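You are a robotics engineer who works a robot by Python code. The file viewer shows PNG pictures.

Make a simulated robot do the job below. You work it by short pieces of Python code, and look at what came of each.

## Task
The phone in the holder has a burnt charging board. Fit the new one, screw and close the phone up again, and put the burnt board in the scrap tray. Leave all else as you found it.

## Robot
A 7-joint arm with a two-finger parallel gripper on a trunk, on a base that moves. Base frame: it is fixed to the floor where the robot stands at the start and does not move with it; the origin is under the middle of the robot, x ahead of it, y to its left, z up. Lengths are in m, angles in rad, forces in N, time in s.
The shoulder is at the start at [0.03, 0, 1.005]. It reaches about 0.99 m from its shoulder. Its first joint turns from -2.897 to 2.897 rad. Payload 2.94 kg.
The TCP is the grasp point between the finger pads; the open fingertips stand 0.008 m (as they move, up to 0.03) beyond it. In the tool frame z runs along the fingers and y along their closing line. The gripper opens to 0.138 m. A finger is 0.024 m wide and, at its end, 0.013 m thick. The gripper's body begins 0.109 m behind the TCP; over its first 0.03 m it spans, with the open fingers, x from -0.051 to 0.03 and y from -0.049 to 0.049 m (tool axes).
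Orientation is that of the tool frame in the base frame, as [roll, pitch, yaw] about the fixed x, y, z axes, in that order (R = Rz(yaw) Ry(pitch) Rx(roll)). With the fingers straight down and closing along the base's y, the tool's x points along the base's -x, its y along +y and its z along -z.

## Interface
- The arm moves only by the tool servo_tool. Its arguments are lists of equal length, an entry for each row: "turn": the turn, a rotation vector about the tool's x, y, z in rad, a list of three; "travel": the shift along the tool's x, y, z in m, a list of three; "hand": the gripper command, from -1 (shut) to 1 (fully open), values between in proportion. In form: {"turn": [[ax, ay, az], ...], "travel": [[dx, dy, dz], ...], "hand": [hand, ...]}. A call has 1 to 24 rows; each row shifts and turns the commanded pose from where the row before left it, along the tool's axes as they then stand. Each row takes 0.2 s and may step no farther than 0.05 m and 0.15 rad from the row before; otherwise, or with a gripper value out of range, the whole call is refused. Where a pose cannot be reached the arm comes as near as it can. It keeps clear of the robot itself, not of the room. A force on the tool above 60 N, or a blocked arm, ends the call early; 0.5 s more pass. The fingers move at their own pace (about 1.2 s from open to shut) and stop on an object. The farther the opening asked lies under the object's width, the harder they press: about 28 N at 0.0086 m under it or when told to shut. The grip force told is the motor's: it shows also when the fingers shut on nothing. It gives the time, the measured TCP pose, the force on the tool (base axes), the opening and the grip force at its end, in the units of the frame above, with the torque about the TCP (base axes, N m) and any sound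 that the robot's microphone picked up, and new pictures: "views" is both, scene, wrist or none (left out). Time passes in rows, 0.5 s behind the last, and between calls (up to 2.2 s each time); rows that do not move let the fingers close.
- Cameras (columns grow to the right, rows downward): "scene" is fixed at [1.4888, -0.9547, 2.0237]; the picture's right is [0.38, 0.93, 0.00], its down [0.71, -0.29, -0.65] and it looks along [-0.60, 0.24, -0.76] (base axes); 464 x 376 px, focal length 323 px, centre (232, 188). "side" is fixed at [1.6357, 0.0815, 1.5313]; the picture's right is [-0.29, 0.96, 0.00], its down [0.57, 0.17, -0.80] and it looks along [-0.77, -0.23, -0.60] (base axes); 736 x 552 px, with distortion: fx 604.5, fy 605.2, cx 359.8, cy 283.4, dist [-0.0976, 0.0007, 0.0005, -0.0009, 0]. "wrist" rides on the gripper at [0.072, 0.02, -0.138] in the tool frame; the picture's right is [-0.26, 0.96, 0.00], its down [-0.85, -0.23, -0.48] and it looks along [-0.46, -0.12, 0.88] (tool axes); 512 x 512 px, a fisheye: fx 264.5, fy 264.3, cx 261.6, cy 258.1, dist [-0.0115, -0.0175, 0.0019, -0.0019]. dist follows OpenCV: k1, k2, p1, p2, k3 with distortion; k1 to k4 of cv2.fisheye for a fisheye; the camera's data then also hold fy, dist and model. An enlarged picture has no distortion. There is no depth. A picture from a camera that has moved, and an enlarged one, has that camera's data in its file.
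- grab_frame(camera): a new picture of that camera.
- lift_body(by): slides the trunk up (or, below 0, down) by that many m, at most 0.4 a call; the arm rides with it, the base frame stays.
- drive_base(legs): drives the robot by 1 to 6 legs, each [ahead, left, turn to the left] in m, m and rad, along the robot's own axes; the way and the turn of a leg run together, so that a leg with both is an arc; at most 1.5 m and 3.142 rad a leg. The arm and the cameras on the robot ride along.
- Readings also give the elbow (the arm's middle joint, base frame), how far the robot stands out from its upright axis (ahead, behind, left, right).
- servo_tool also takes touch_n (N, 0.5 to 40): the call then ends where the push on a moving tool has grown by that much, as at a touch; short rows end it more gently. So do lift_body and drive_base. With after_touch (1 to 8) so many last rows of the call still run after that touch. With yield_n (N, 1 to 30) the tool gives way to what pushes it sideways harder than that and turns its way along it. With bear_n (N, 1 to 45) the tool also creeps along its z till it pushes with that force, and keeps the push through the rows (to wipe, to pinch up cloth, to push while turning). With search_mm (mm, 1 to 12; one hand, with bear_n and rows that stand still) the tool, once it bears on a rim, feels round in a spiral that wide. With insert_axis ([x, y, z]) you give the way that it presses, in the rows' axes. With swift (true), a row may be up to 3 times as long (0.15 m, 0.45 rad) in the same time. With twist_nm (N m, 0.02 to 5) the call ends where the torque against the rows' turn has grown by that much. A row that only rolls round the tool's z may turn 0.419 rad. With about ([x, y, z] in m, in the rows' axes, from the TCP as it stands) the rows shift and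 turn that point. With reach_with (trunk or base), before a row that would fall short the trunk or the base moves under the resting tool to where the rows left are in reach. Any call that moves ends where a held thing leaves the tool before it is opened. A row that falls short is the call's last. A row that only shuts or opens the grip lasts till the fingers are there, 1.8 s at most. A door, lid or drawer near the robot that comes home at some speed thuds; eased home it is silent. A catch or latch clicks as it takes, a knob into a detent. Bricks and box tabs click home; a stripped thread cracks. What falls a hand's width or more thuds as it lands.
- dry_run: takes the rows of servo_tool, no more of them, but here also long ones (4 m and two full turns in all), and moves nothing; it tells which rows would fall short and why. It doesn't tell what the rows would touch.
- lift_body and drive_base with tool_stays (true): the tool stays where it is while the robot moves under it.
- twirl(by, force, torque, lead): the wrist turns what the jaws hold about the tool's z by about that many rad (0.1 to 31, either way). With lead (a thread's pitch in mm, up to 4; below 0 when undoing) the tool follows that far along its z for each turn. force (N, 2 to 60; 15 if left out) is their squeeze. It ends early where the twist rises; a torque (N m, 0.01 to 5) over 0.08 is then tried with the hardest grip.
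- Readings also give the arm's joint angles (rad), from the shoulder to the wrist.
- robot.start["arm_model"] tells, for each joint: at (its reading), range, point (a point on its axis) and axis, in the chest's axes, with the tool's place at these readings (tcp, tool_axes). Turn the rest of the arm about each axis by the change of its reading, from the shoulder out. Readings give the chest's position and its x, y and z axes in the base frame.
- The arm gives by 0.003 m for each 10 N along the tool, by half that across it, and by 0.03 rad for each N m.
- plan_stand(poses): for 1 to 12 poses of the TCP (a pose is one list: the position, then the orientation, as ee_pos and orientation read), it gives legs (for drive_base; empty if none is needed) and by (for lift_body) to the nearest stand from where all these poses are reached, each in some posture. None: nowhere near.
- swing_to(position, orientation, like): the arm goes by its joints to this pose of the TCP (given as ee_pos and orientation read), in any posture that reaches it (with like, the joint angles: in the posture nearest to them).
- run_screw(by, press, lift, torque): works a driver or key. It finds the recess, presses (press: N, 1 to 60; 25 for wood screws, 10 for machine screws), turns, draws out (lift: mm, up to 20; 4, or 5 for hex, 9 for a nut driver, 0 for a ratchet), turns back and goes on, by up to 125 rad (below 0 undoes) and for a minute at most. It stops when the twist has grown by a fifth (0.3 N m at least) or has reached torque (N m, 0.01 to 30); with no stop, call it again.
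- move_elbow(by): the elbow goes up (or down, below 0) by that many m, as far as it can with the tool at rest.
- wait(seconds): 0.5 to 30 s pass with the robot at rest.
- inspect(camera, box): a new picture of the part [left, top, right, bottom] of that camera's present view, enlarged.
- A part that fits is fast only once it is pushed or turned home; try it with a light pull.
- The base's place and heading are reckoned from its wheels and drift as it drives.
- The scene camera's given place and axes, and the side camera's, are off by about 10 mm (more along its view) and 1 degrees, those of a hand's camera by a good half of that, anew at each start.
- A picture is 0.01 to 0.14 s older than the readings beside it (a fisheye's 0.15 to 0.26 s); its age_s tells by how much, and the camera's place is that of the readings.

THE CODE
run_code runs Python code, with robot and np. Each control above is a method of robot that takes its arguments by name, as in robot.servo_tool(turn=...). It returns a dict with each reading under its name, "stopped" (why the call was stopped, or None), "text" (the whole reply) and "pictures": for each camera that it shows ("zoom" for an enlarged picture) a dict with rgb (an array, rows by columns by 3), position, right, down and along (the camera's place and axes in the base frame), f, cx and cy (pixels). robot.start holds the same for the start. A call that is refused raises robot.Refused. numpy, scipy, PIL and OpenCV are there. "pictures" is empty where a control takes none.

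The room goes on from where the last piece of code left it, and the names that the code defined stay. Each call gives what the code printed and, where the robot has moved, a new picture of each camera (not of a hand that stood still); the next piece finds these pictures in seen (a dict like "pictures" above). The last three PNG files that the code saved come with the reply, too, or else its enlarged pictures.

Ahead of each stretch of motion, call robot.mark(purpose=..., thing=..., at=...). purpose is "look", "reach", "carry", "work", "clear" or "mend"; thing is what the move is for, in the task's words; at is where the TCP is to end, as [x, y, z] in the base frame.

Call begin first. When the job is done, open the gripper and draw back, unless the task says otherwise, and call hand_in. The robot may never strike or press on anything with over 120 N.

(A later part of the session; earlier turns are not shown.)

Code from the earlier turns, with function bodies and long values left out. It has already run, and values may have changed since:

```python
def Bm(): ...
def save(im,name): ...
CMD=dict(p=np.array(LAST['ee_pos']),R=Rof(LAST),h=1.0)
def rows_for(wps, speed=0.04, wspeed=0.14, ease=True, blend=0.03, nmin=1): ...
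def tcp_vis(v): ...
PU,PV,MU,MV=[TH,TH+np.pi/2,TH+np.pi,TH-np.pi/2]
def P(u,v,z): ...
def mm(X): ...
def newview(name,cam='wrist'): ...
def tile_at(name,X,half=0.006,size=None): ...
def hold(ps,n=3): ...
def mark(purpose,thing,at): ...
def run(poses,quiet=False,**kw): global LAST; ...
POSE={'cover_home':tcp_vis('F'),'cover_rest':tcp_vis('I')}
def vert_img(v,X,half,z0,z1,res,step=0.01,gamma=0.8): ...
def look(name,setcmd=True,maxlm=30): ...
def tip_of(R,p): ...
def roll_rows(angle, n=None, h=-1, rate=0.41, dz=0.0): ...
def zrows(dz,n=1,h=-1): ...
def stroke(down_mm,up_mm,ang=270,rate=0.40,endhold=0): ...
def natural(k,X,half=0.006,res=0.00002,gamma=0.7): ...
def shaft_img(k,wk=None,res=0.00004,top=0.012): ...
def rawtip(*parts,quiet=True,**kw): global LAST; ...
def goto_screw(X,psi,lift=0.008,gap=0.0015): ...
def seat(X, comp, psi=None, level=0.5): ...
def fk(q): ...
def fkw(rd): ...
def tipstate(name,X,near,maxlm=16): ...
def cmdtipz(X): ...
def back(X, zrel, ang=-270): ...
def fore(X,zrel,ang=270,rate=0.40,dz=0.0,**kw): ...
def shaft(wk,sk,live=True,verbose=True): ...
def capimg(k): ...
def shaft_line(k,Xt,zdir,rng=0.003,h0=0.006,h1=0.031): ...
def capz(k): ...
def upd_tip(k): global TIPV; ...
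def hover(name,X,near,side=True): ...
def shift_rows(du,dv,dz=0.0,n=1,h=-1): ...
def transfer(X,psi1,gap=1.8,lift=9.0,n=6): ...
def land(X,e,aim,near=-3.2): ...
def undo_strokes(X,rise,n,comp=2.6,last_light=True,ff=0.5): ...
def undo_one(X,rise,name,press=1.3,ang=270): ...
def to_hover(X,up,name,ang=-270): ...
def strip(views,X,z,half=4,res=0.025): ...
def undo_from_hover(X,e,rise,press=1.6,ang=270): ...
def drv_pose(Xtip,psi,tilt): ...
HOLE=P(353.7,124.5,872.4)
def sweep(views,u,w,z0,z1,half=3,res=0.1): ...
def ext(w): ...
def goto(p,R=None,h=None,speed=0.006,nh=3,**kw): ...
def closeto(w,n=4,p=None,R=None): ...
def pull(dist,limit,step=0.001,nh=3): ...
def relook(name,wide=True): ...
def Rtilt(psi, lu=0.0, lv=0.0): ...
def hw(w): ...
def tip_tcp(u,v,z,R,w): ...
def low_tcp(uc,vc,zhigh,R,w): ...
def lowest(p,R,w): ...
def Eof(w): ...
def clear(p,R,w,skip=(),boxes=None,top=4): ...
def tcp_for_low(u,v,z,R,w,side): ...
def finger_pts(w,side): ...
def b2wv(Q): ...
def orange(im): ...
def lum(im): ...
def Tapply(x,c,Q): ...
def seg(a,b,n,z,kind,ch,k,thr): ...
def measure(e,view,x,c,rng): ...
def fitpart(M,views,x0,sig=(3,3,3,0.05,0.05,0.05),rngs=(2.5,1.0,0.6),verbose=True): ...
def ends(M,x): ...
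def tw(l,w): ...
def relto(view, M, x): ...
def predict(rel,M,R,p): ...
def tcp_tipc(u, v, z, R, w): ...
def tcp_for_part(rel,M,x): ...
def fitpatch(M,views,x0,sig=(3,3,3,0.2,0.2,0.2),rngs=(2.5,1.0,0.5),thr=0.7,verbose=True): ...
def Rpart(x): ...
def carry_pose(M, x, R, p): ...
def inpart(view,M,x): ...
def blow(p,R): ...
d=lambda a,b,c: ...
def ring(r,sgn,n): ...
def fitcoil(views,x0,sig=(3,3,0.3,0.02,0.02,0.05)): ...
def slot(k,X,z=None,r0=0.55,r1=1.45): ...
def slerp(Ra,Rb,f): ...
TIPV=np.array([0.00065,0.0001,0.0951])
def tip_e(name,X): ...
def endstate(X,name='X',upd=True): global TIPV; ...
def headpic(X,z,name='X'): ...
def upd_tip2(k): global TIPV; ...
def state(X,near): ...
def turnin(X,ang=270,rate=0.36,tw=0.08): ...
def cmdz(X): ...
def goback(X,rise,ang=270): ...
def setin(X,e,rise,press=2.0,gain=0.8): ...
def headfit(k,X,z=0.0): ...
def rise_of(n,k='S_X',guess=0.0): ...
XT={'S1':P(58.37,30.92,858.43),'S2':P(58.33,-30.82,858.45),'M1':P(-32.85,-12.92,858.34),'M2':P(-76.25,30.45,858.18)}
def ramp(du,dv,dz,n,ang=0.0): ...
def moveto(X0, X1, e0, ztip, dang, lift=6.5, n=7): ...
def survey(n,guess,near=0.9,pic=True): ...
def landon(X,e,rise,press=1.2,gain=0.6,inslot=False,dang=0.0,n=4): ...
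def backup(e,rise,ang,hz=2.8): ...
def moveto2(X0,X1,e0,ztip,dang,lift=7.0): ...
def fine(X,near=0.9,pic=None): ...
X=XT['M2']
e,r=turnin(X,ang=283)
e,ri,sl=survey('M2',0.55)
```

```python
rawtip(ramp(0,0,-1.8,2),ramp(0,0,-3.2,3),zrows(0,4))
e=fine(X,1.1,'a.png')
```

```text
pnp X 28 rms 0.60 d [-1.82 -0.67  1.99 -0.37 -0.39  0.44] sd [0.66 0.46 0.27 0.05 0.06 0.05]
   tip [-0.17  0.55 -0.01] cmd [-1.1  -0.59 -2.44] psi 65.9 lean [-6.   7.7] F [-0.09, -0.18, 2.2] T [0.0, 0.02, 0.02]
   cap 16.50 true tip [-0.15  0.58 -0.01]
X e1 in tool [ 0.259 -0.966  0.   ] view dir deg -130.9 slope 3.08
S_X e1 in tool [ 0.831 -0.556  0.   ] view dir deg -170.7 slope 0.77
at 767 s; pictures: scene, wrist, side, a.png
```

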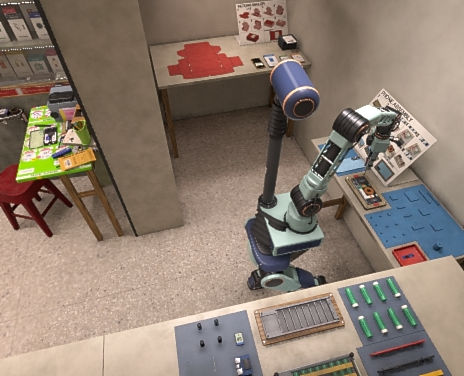

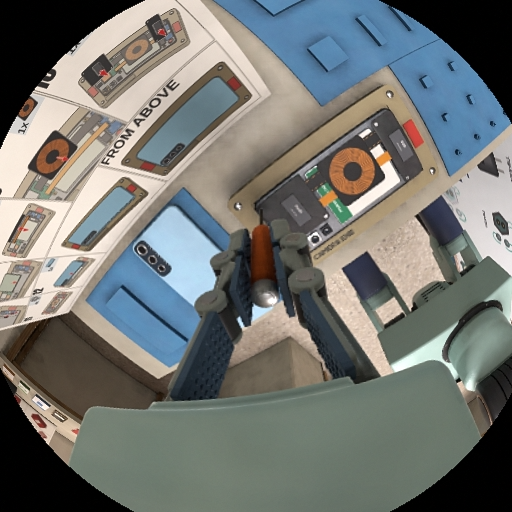

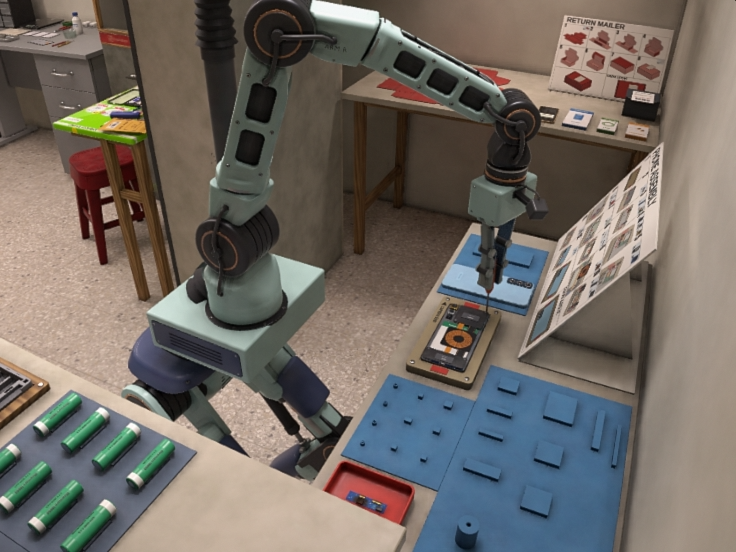

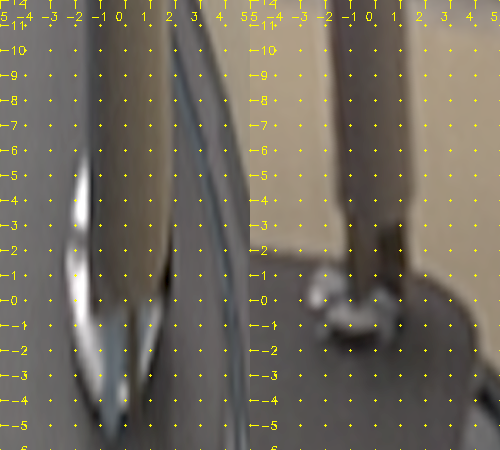

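```python
r=rawtip(ramp(0.2,-0.3,-0.7,1,ang=-8),roll_rows(np.radians(-286),rate=0.36,dz=0.00028),zrows(0,3),twist_nm=0.08)
e=state(X,-3.0)
if not r['stopped']:
    backup(e,0.3,294)
    e,ri,sl=survey('M2',0.3)
```

```text
pnp X 21 rms 0.60 d [-2.61 -3.06  1.98 -0.77 -0.23 -0.35] sd [0.73 0.75 0.43 0.09 0.06 0.08]
   tip [-0.91 -0.89 -0.25] cmd [-0.88 -0.85 -3.42] psi -228.2 lean [-3.4  5.4] F [-0.5, 0.14, 5.27] T [-0.02, 0.02, -0.03]
   cap 15.80 x 2.50 true tip [-0.58 -1.25 -0.25]
 pnp X 28 rms 0.65 d [ 0.88 -1.68  1.2  -0.2  -0.82 -0.35] sd [0.69 0.47 0.28 0.06 0.07 0.05]
   tip [-0.05  0.04  3.71] cmd [-0.52 -1.24  1.68] psi 65.9 lean [-8.6  6.2] F [0.03, 0.16, -0.53] T [-0.01, 0.01, 0.03]
   cap 15.80 true tip [-0.05  0.04  3.71]
   M2 rise 0.27 side -0.01 slot 59.9 (q 0.41)
X e1 in tool [ 0.258 -0.966  0.   ] view dir deg -130.9 slope 3.03
S_X e1 in tool [ 0.831 -0.556  0.   ] view dir deg -170.7 slope 0.76
at 774 s; pictures: scene, wrist, side, a.png
```

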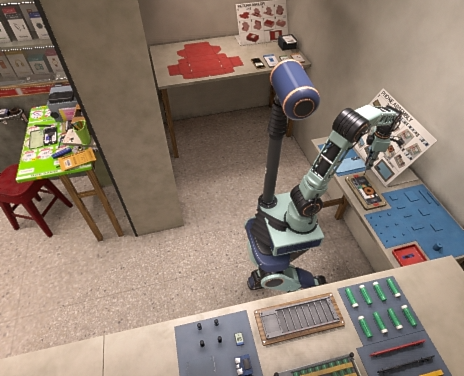

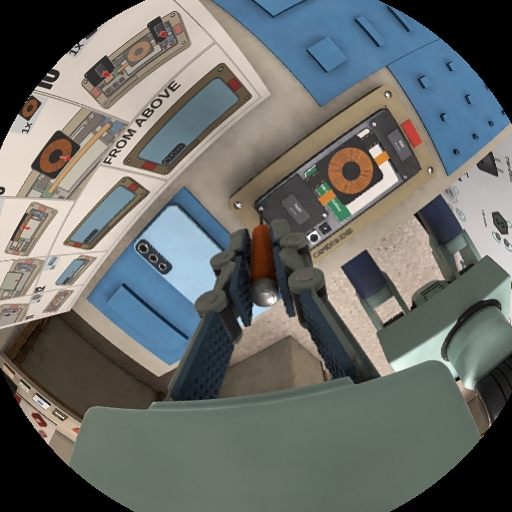

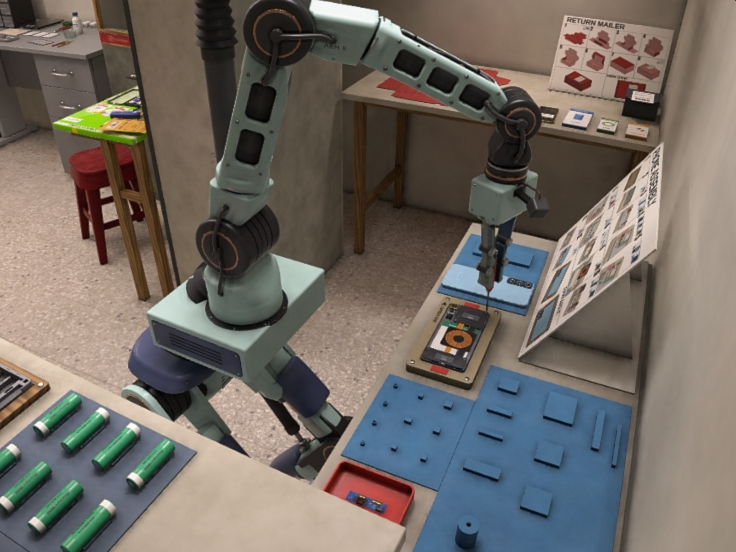

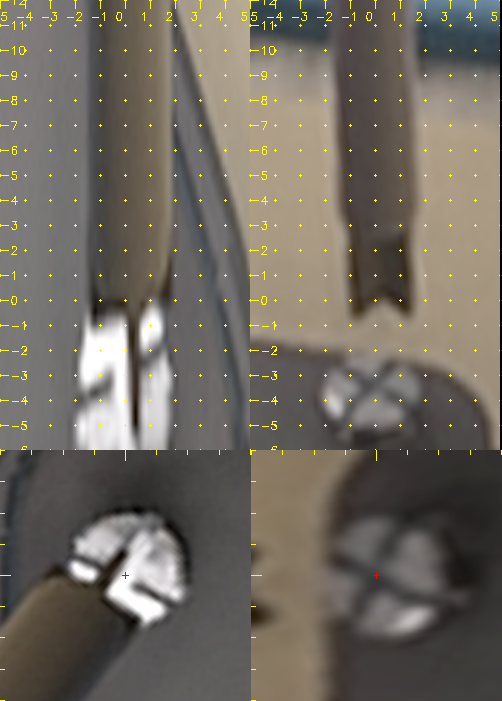

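```python
rawtip(ramp(0,0,-2.2,2),ramp(0,0,-3.6,4),zrows(0,3))
e=fine(X,1.1,'a.png')
```

```text
pnp X 28 rms 0.55 d [-2.76 -1.    1.83 -1.81 -0.32  0.06] sd [0.65 0.46 0.27 0.05 0.06 0.05]
   tip [-0.51 -0.47 -0.25] cmd [-0.52 -1.24 -4.12] psi 65.9 lean [-8.6  5. ] F [0.17, -0.11, 4.54] T [0.01, 0.01, 0.0]
   cap 15.80 true tip [-0.51 -0.47 -0.25]
X e1 in tool [ 0.258 -0.966  0.   ] view dir deg -130.8 slope 3.02
S_X e1 in tool [ 0.831 -0.556 -0.   ] view dir deg -170.7 slope 0.77
at 776 s; pictures: scene, wrist, side, a.png
```

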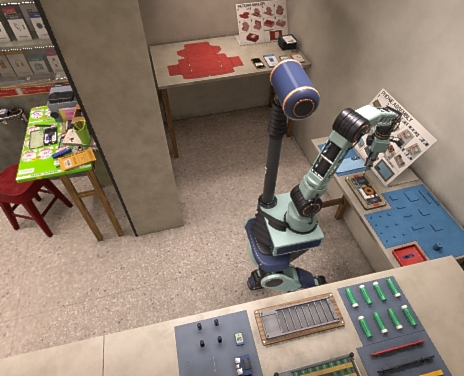

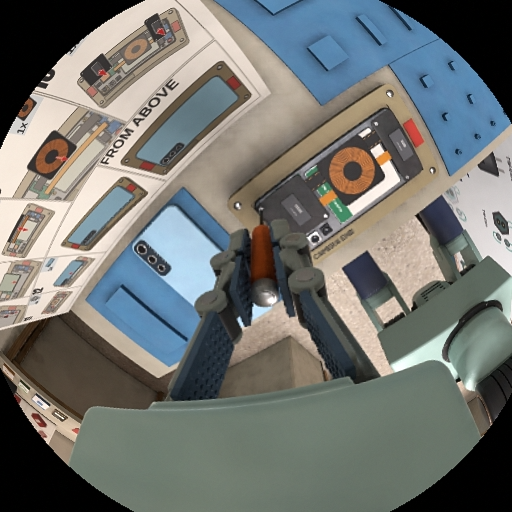

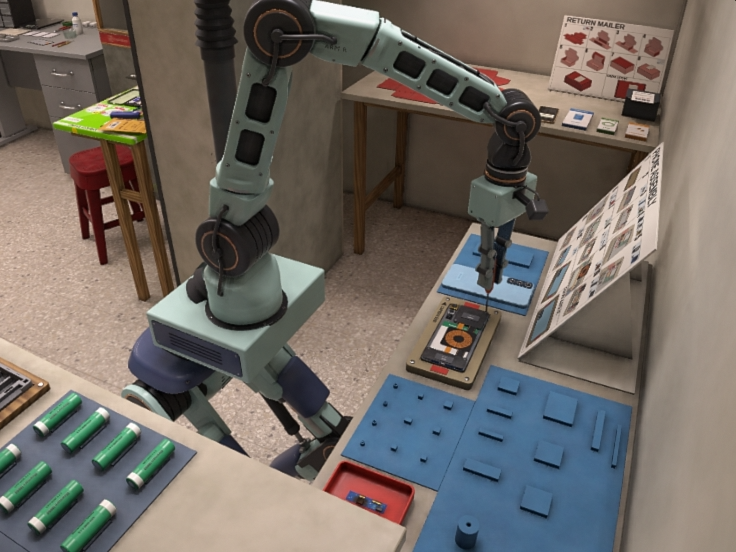

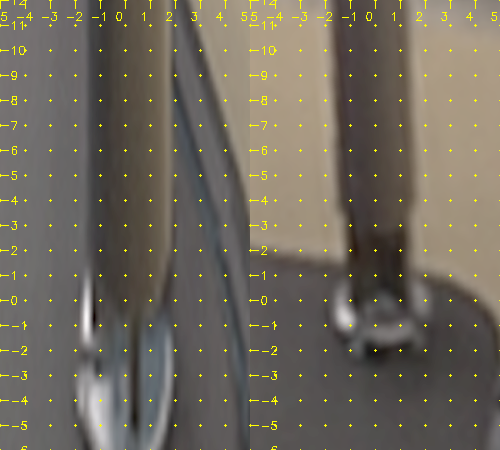

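```python
r=rawtip(ramp(0.7,0.8,0,1,ang=-8),roll_rows(np.radians(-240),rate=0.36,dz=0.00023),roll_rows(np.radians(-46),n=6,dz=0.00005),zrows(0,3),twist_nm=0.07)
e=state(X,-3.5)
if not r['stopped']:
    backup(e,0.0,95,hz=2.2)
    e,ri,sl=survey('M2',0.0,near=-2.3)
```

```text
pnp X 20 rms 0.78 d [-4.13 -6.66  0.34 -0.06 -0.42  0.47] sd [0.77 0.77 0.45 0.09 0.06 0.08]
   tip [-0.97 -0.24 -0.5 ] cmd [ 0.18 -0.44 -4.4 ] psi -227.8 lean [-4.   3.3] F [-1.01, -0.15, 4.6] T [0.0, 0.12, 0.03]
   cap 13.40 x 0.82 true tip [ 0.16 -1.48 -0.51]
 pnp X 26 rms 0.87 d [ 3.97 -2.48  2.85  0.33  0.55  0.28] sd [0.94 0.66 0.41 0.07 0.12 0.05]
   tip [ 1.84 -1.68  1.75] cmd [ 1.34 -1.7  -0.17] psi -132.9 lean [-7.5  7.8] F [-0.26, 0.39, -0.59] T [-0.01, 0.02, -0.01]
   cap 13.45 true tip [ 1.81 -1.7   1.75]
   M2 rise -0.07 side 0.04 slot 36.8 (q 0.40)
X e1 in tool [ 0.253 -0.968 -0.   ] view dir deg 34.3 slope 2.99
S_X e1 in tool [-0.605  0.796  0.   ] view dir deg -170.5 slope 0.77
at 783 s; pictures: scene, wrist, side, a.png
```

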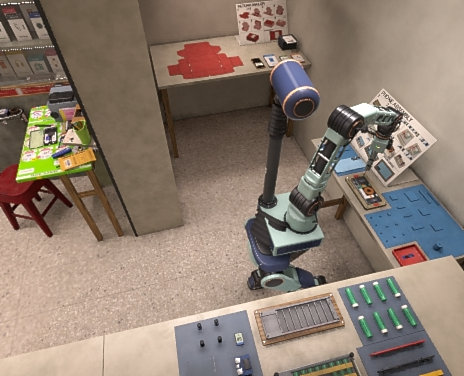

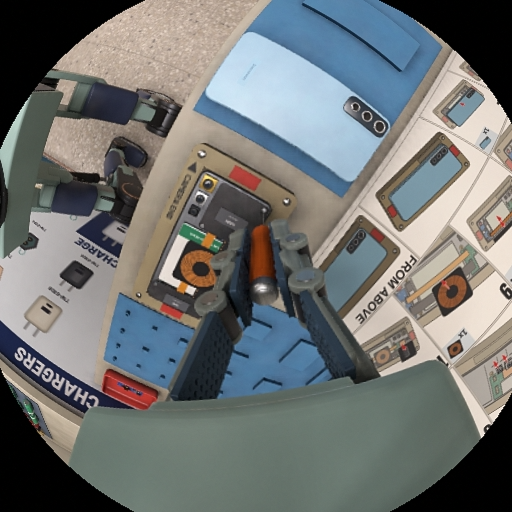

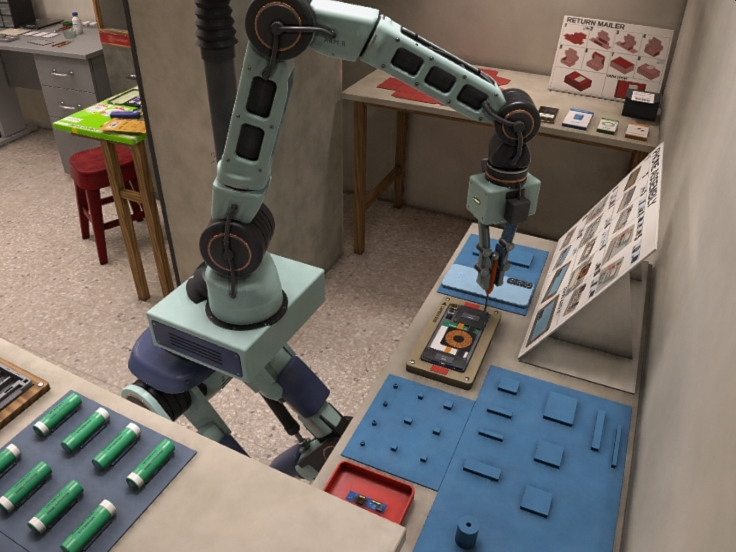

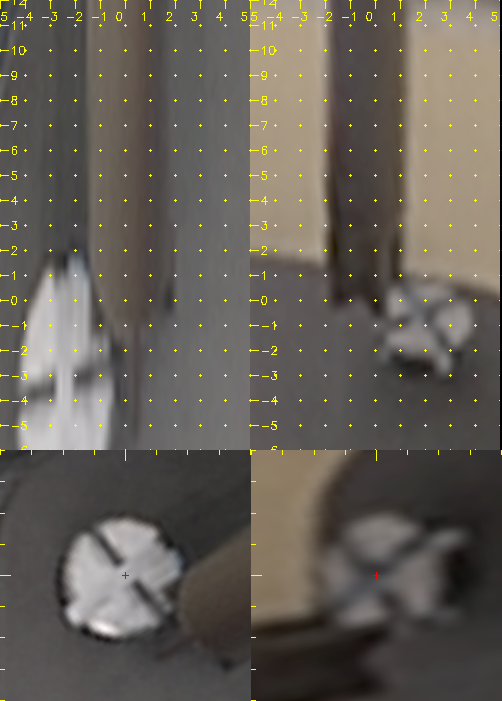

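```python
rawtip(ramp(-1.6,1.9,-0.6,3),ramp(0,0,-1.1,2),zrows(0,4))
e=fine(X,-2.3,'a.png')
```

```text
pnp X 26 rms 0.83 d [ 2.15 -2.35  1.66 -0.1   0.03 -0.21] sd [0.91 0.65 0.4  0.06 0.11 0.05]
   tip [ 0.06 -1.11  0.05] cmd [-0.28  0.17 -1.87] psi -133.1 lean [-7.7  6. ] F [-0.08, -0.08, -0.41] T [0.04, 0.02, 0.03]
   cap 13.45 true tip [ 0.06 -1.11  0.05]
X e1 in tool [ 0.253 -0.968  0.   ] view dir deg 33.9 slope 3.01
S_X e1 in tool [-0.605  0.796 -0.   ] view dir deg -170.6 slope 0.77
at 785 s; pictures: scene, wrist, side, a.png
```

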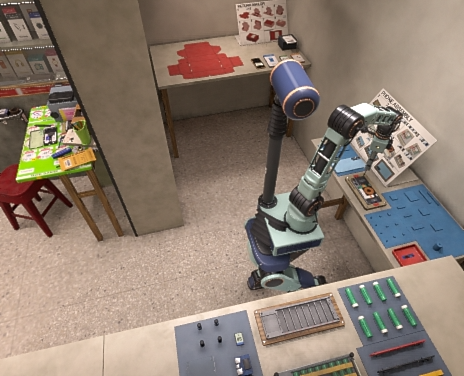

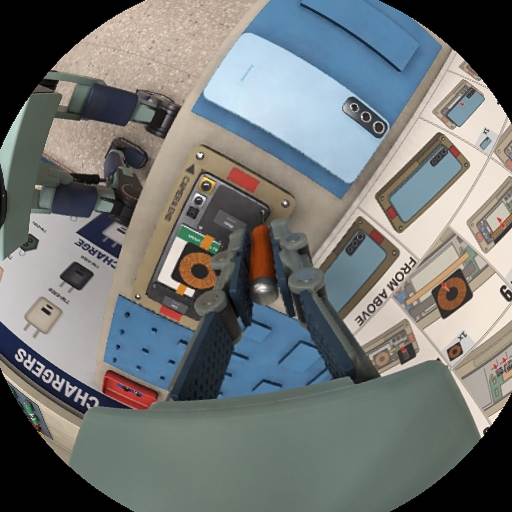

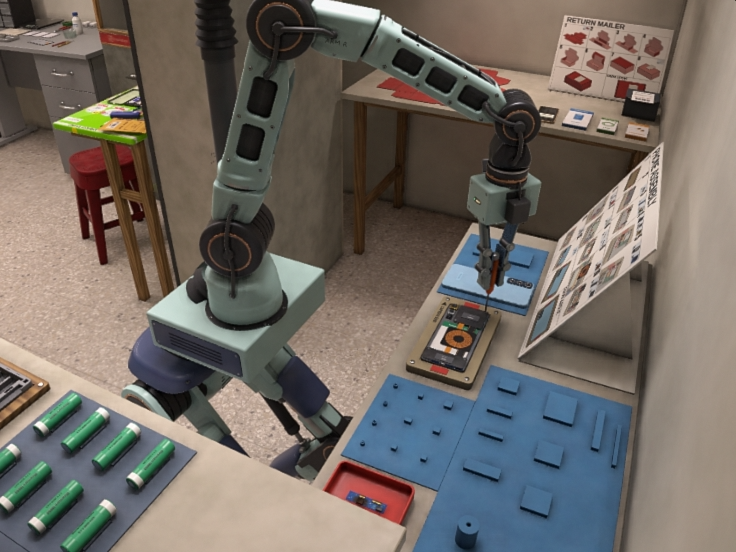

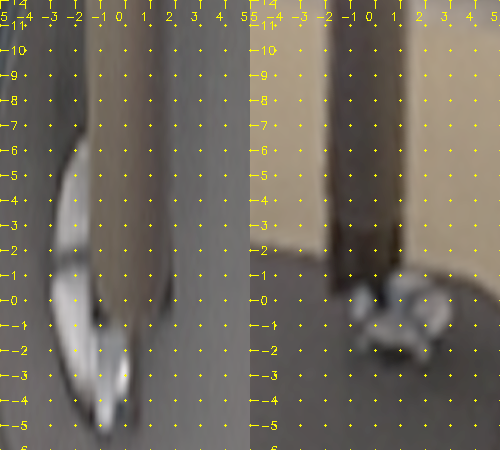

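```python
def upd_tip2(k):
    global TIPV
    Rt,pt=tcp_vis(k);tile_at(k,pt-Rt[:,2]*0.013,0.012)
    c=capz(k);TIPV=np.array([(2.85+0.53*(c-16.3))/1000,0.0001,0.0951]);return c
upd_tip2('X')
rawtip(ramp(0.2,1.4,0,3),zrows(0,4))
e=fine(X,-2.3,'a.png')
```

```text
pnp X 26 rms 0.95 d [ 0.99 -1.83  1.45  0.07 -0.1   0.22] sd [0.93 0.65 0.41 0.06 0.11 0.05]
   tip [ 0.03  0.05 -0.12] cmd [-0.42  1.22 -1.87] psi -133.1 lean [-7.6  5.2] F [-0.03, -0.07, -0.7] T [-0.03, -0.02, 0.0]
   cap 13.45 true tip [ 0.03  0.05 -0.12]
X e1 in tool [ 0.254 -0.967  0.   ] view dir deg 33.7 slope 3.03
S_X e1 in tool [-0.606  0.795 -0.   ] view dir deg -170.7 slope 0.77
at 786 s; pictures: scene, wrist, side, a.png
```

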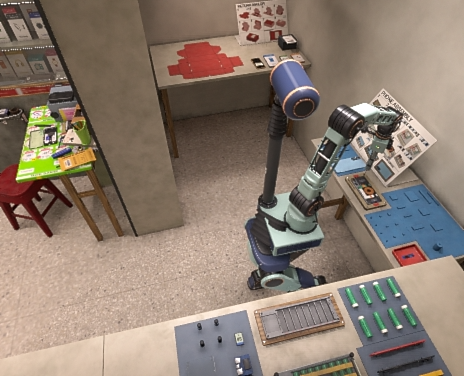

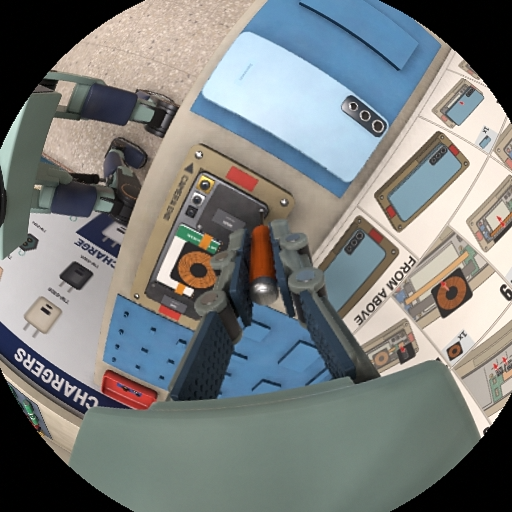

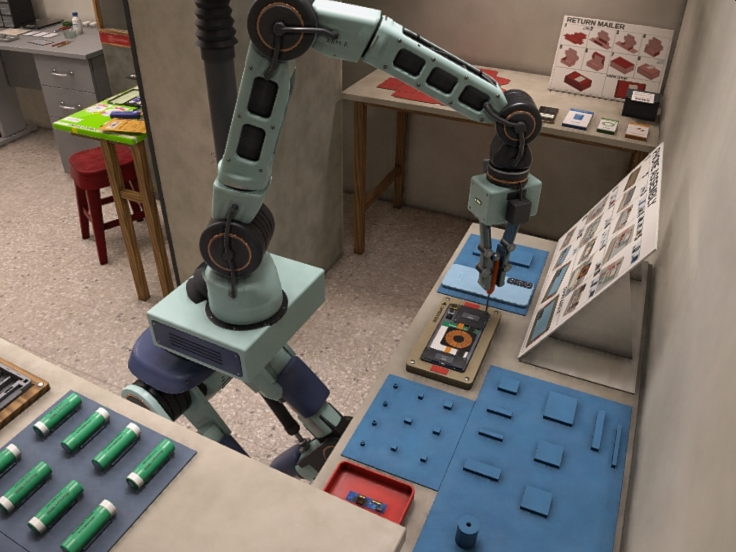

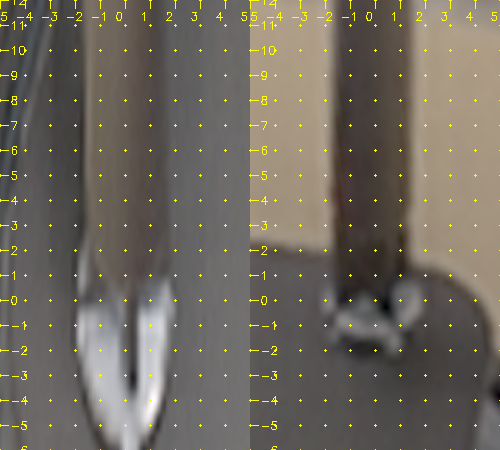

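```python
r=rawtip(zrows(0.0023,3),zrows(0,2));print(r['wrist_force'],r.get('mean force'))
r=rawtip(roll_rows(np.radians(-34),n=20),zrows(0,3),twist_nm=0.07,quiet=False)
e=fine(X,-2.8,'a.png')
```

```text
[0.3, 0.0, 0.9] [-1.59, -0.48, 0.74]
t 791.0 b [-73.6  30.  952.4] F [-0.4, -0.9, 0.4] T [0.02, 0.0, 0.1] w 0.0161 ff 28.1 q [-0.405, 0.192, 0.005, 1.85, 0.007, 1.094, 1.548] chest z 1.0056 stop stopped in row 16: the torque grew by the amount asked; the commanded pose is now the measured one
 pnp X 28 rms 0.72 d [-0.21 -1.67  1.58 -0.12  0.24 -0.11] sd [0.62 0.55 0.35 0.05 0.08 0.04]
   tip [ 0.51  0.39 -1.49] cmd [ 0.65 -0.67 -0.87] psi -157.9 lean [-6.5  3.1] F [-0.4, -0.9, 0.4] T [0.02, 0.0, 0.1]
   cap 14.65 true tip [-0.08  0.15 -1.48]
X e1 in tool [ 0.256 -0.967 -0.   ] view dir deg 7.9 slope 3.08
S_X e1 in tool [-0.218  0.976 -0.   ] view dir deg -170.7 slope 0.77
at 791 s; pictures: scene, wrist, side, a.png
```

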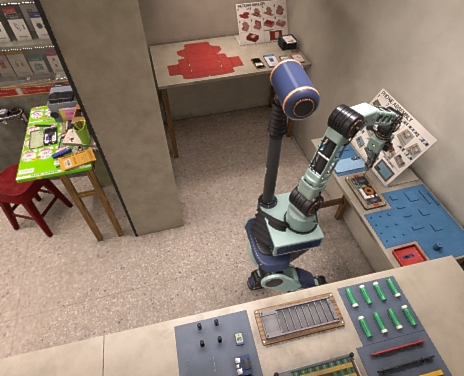

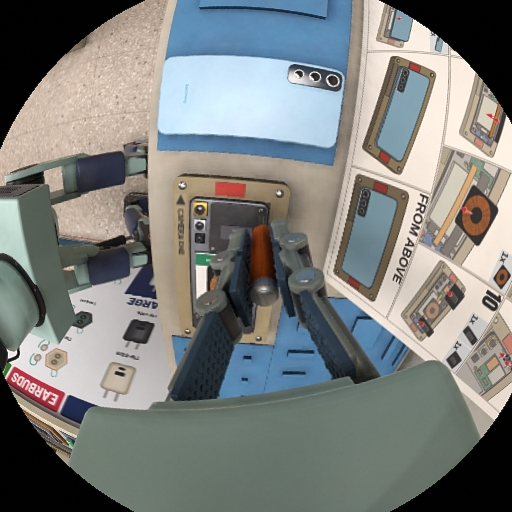

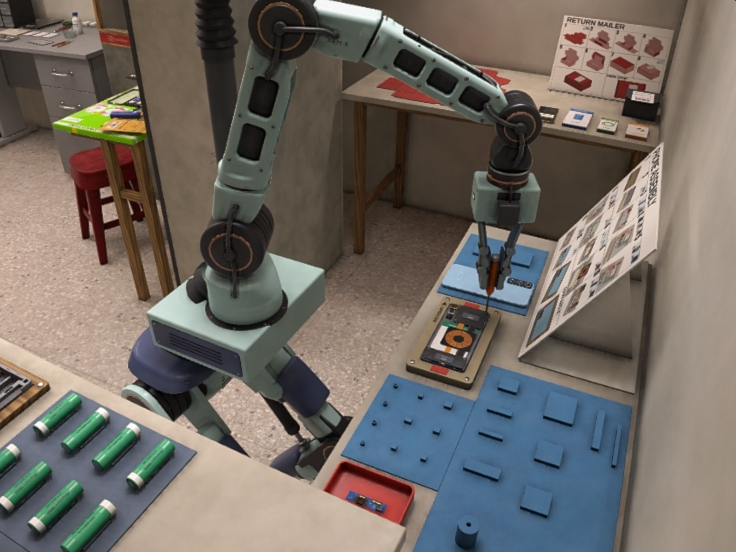

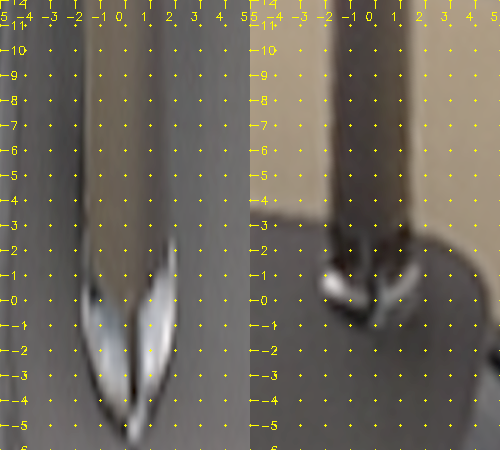

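```python
r=rawtip(zrows(0.0012,1),roll_rows(np.radians(-1.5),n=3),zrows(0,2),quiet=False)
mark('clear','second screw of the main plate',X+np.array([0,0,0.103]))
r=rawtip(roll_rows(np.radians(6),n=2),zrows(-0.009,3),zrows(0,2),quiet=False)
e,ri,sl=survey('M2',0.0,near=-2.7)
for n in XT:
    tile_at('S_X',XT[n],0.008);print(n,np.round(rise_of(n,'S_X',0.0),2),np.round(slot('S_X',XT[n],mm(XT[n])[2]),2))
print(POSE['driver'], mm(HOLE))
```

```text
t 792.2 b [-73.6  30.5 951. ] F [-0.3, -0.3, 2.5] T [0.02, -0.02, 0.16] w 0.0161 ff 28.1 q [-0.407, 0.192, 0.002, 1.852, 0.007, 1.093, 1.574] chest z 1.0057 stop 
    mean force : [-0.28, -0.06, 2.71]
t 793.7 b [-74.1  30.7 959.5] F [-0.9, 0.0, -0.8] T [-0.01, 0.01, -0.01] w 0.0161 ff 27.3 q [-0.396, 0.185, 0.014, 1.84, 0.005, 1.114, 1.468] chest z 1.0057 stop 
    mean force : [-0.11, -0.18, -0.23]
 pnp X 28 rms 0.59 d [ 1.39 -3.23 -3.75  0.35  0.21 -0.54] sd [0.73 0.7  0.39 0.07 0.09 0.04]
   tip [ 0.26 -0.4   5.15] cmd [ 0.12 -0.93  6.93] psi -153.5 lean [-6.5  1.7] F [-0.11, -0.18, -0.23] T [-0.01, 0.01, -0.01]
   cap 14.65 true tip [ 0.26 -0.4   5.15]
   M2 rise 0.01 side -0.03 slot 21.5 (q 0.22)
X e1 in tool [ 0.256 -0.967 -0.   ] view dir deg 12.2 slope 3.08
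S_X e1 in tool [-0.293  0.956 -0.   ] view dir deg -170.6 slope 0.76
S1 [-0.01  0.03] [42.85  0.54  0.14 -0.01]
S2 [-0.02 -0.01] [-36.06   0.57   0.05  -0.05]
M1 [-0.01  0.06] [23.49  0.33  0.27 -0.02]
M2 [ 0.01 -0.03] [21.5   0.22 -0.2  -0.08]
(array([[-0.1436, -0.9894,  0.023 ],
       [-0.9895,  0.144 ,  0.0143],
       [-0.0174, -0.0207, -0.9996]]), array([1.2032, 0.0846, 0.9324])) [353.7 124.5 872.4]
at 794 s; pictures: scene, wrist, side, a.png
```

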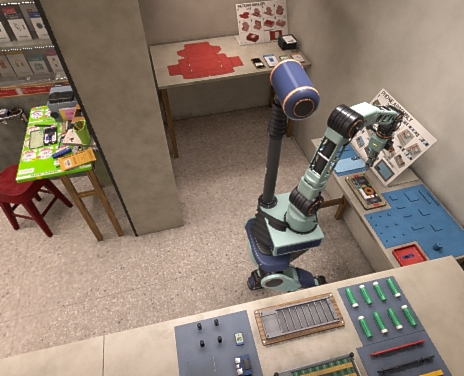

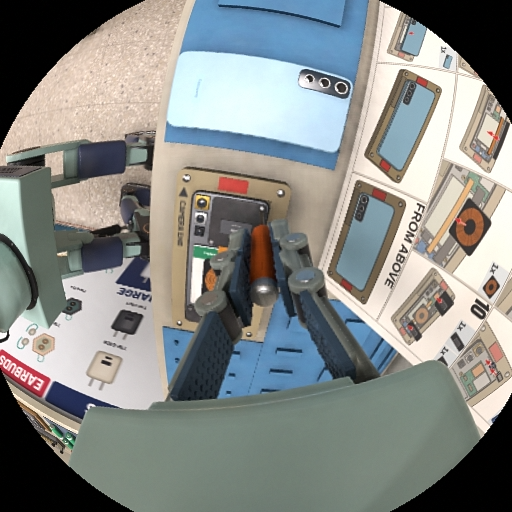

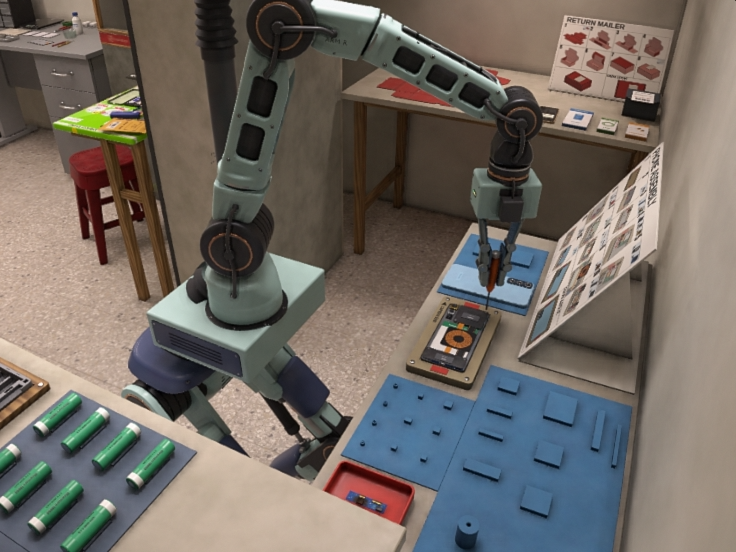

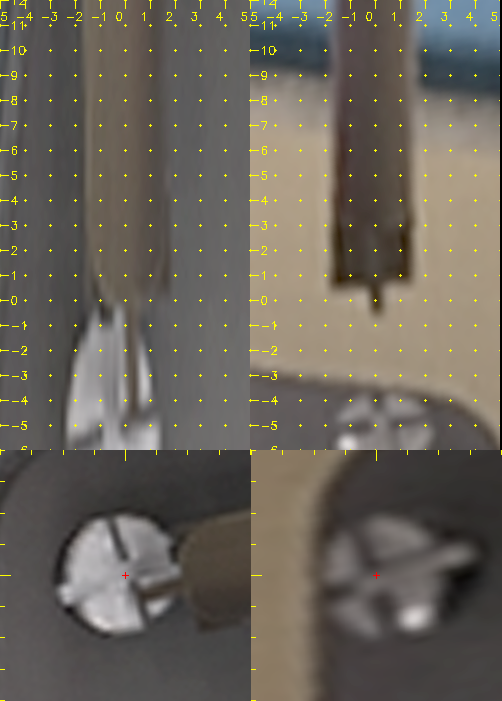

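```python
import linecache
Rv,pv=tcp_vis('X');CMD.update(p=pv,R=Rv)
tilt=0.04
pg,Rg=drv_pose(HOLE+[0,0,0.007],MV,tilt);print(np.round(Rg@np.array([tilt,0,1]),4),mm(pg))
mark('carry','screwdriver to its stand',P(353.7,124.5,931.5))
ps=rows_for([(CMD['p']+d(8,1,27),CMD['R'],-1),(pg+d(-14,-3,20),Rg,-1),(pg,Rg,-1)],speed=0.04,blend=0.025)
print(len(ps),[np.round(mm(tip_of(q[1],q[0]))).tolist() for q in ps]);r=run(hold(ps,4))
look('X',maxlm=24);print(upd_tip2('X'));newview('S_X','side')
Rv,pv=tcp_vis('X');print('tip-hole',(tip_of(Rv,pv)-HOLE)@Bm()*1000)
for k in('X','S_X'):
    for z in (875,895,915,935): tile_at(k,P(353.7,124.5,z),0.014)
save(np.hstack([vert_img(k,HOLE,0.015,0.86,0.945,0.00009,0.005)[0] for k in['X','S_X']]),'a.png')
```

```text
[ 0.      0.     -1.0008] [353.8  122.67 974.5 ]
14 [[-71.0, 31.0, 881.0], [-40.0, 37.0, 891.0], [-4.0, 45.0, 892.0], [33.0, 53.0, 893.0], [70.0, 61.0, 893.0], [107.0, 69.0, 894.0], [144.0, 78.0, 895.0], [180.0, 86.0, 896.0], [217.0, 94.0, 897.0], [254.0, 102.0, 897.0], [291.0, 110.0, 898.0], [327.0, 119.0, 899.0], [347.0, 123.0, 889.0], [354.0, 124.0, 879.0]]
t 797.4 b [353.2 124.3 975.5] F [0.4, 0.8, -0.6] T [-0.01, 0.02, 0.0] w 0.0161 ff 28.4 q [0.372, 0.522, -0.15, 1.307, 0.103, 1.285, -0.567] chest z 1.0057 stop 
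    mean force : [0.26, 0.13, -0.48]
   meas-cmd mm [-0.63  1.67  1.  ] mrad [ 0.   3.6 -6.3]
 pnp X 25 rms 0.38 d [ 1.06 -1.04  3.47 -1.51  0.82 -0.52] sd [1.19 1.24 0.45 0.18 0.22 0.17]
  tcp [351.73 124.75 974.63] psi -1.5736 lean(u,v) [-2.3 41.1] mrad | vis-cmd [-2.07  2.08  0.12] [ 1.1  2.4 -2.7]
14.750000000000002
tip-hole [-2.2962  2.1303  7.1229]
at 797 s; pictures: scene, wrist, side, a.png
```

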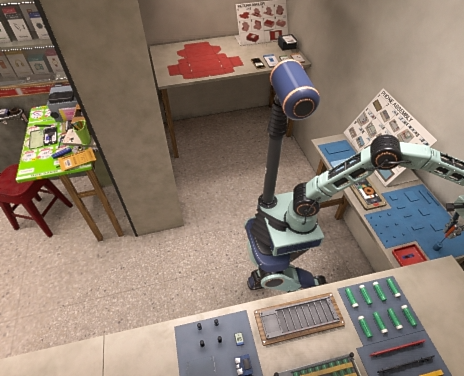

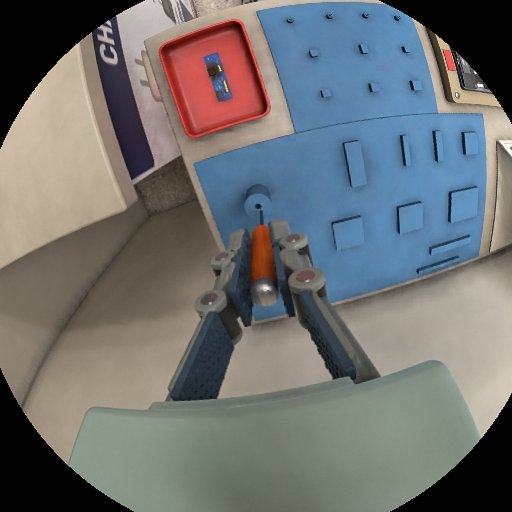

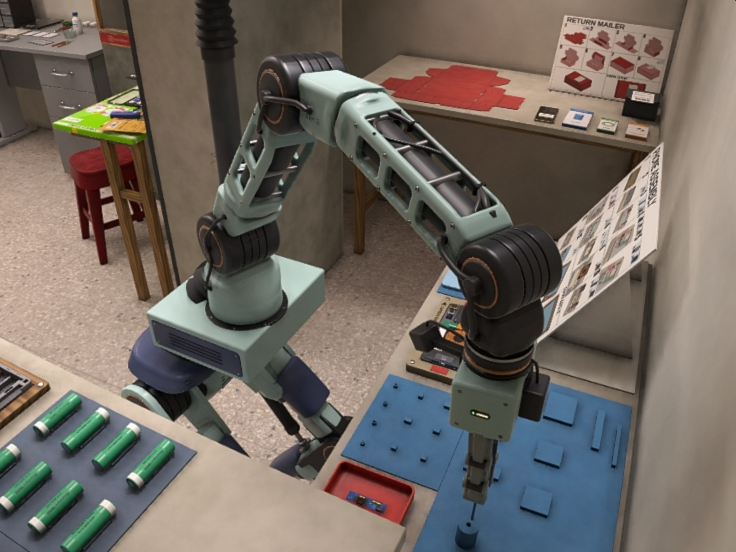

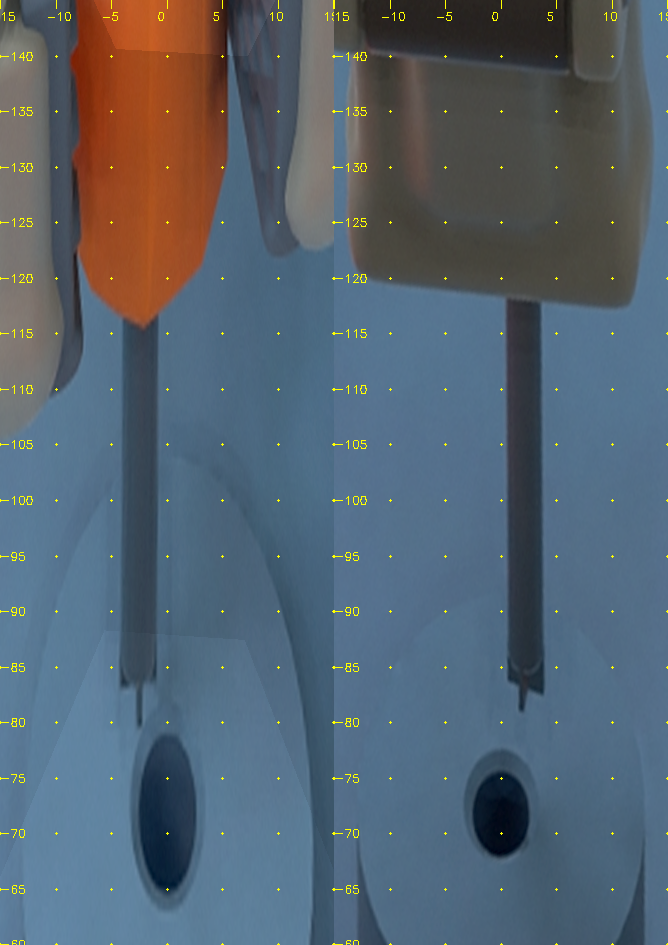

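```python
r=goto(CMD['p']+d(2.45,-2.15,-5.0),speed=0.002,nh=4)
look('X',maxlm=24,setcmd=False);newview('S_X','side')
Rv,pv=tcp_vis('X');print('tip-hole',(tip_of(Rv,pv)-HOLE)@Bm()*1000)
for k in('X','S_X'):
    for z in (875,895): tile_at(k,P(353.7,124.5,z),0.014)
save(np.hstack([vert_img(k,HOLE,0.015,0.86,0.905,0.00009,0.005)[0] for k in['X','S_X']]),'a.png')
```

```text
t 799.3 b [355.9 121.2 970.4] F [-0.3, 0.7, -0.1] T [0.02, -0.01, -0.01] w 0.0161 ff 27.4 q [0.375, 0.522, -0.15, 1.318, 0.103, 1.274, -0.574] chest z 1.0057 stop 
    mean force : [0.17, -0.33, -0.11]
   meas-cmd mm [ 1.69 -1.39  0.77] mrad [-1.1  1.2 -3.6]
 pnp X 25 rms 0.47 d [ 1.87 -1.8   3.85 -1.83  1.83  0.35] sd [1.18 1.21 0.45 0.17 0.21 0.17]
  tcp [353.92 122.83 970.86] psi -1.5736 lean(u,v) [-1.7 41.2] mrad | vis-cmd [-0.26  0.23  1.24] [ 0.1 -0.6  0. ]
tip-hole [-0.0497  0.2174  3.3622]
at 799 s; pictures: scene, wrist, side, a.png
```

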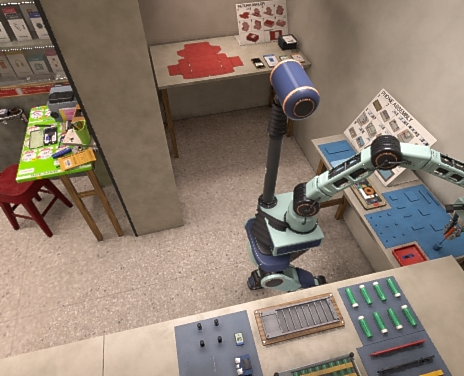

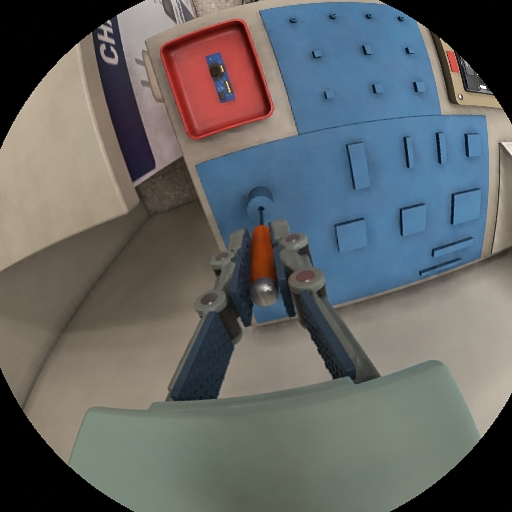

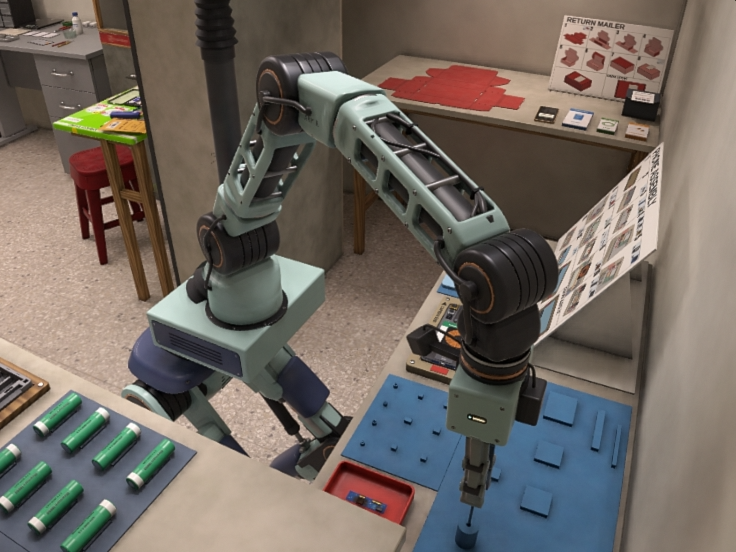

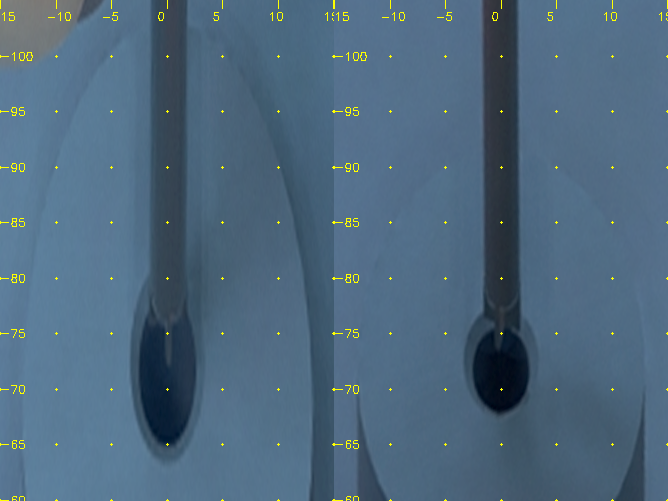

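```python
p0=CMD['p'].copy();R0=CMD['R'].copy()
zs=[966,962,957.5,953,948.5,944,940,936.5,934,932.5,931.3,930.2,929.2]
ps=[(np.r_[p0[:2],z/1000],R0,-1) for z in zs]
r=run(hold(ps,1),touch_n=3.5)
look('X',maxlm=24,setcmd=False);newview('S_X','side')
Rv,pv=tcp_vis('X');print('tip-hole',(tip_of(Rv,pv)-HOLE)@Bm()*1000)
for k in('X','S_X'):
    for z in (875,895): tile_at(k,P(353.7,124.5,z),0.014)
save(np.hstack([vert_img(k,HOLE,0.015,0.86,0.905,0.00009,0.005)[0] for k in['X','S_X']]),'a.png')
```

```text
t 802.3 b [355.9 122.2 931.3] F [0.5, -2.0, 3.0] T [-0.07, 0.06, -0.04] w 0.0161 ff 27.9 q [0.375, 0.55, -0.147, 1.386, 0.106, 1.182, -0.578] chest z 1.0057 stop 
   meas-cmd mm [ 1.74 -0.37  2.1 ] mrad [-2.1  1.2 -3.6]
 pnp X 30 rms 0.49 d [ 1.02 -0.13  2.68 -2.04  1.25  0.86] sd [0.89 0.75 0.38 0.08 0.13 0.13]
  tcp [353.91 122.97 932.14] psi -1.5739 lean(u,v) [-3.1 38.7] mrad | vis-cmd [-0.27  0.37  2.94] [-2.4  0.8 -0.2]
tip-hole [ -0.1989   0.1234 -35.3649]
at 802 s; pictures: scene, wrist, side, a.png
```

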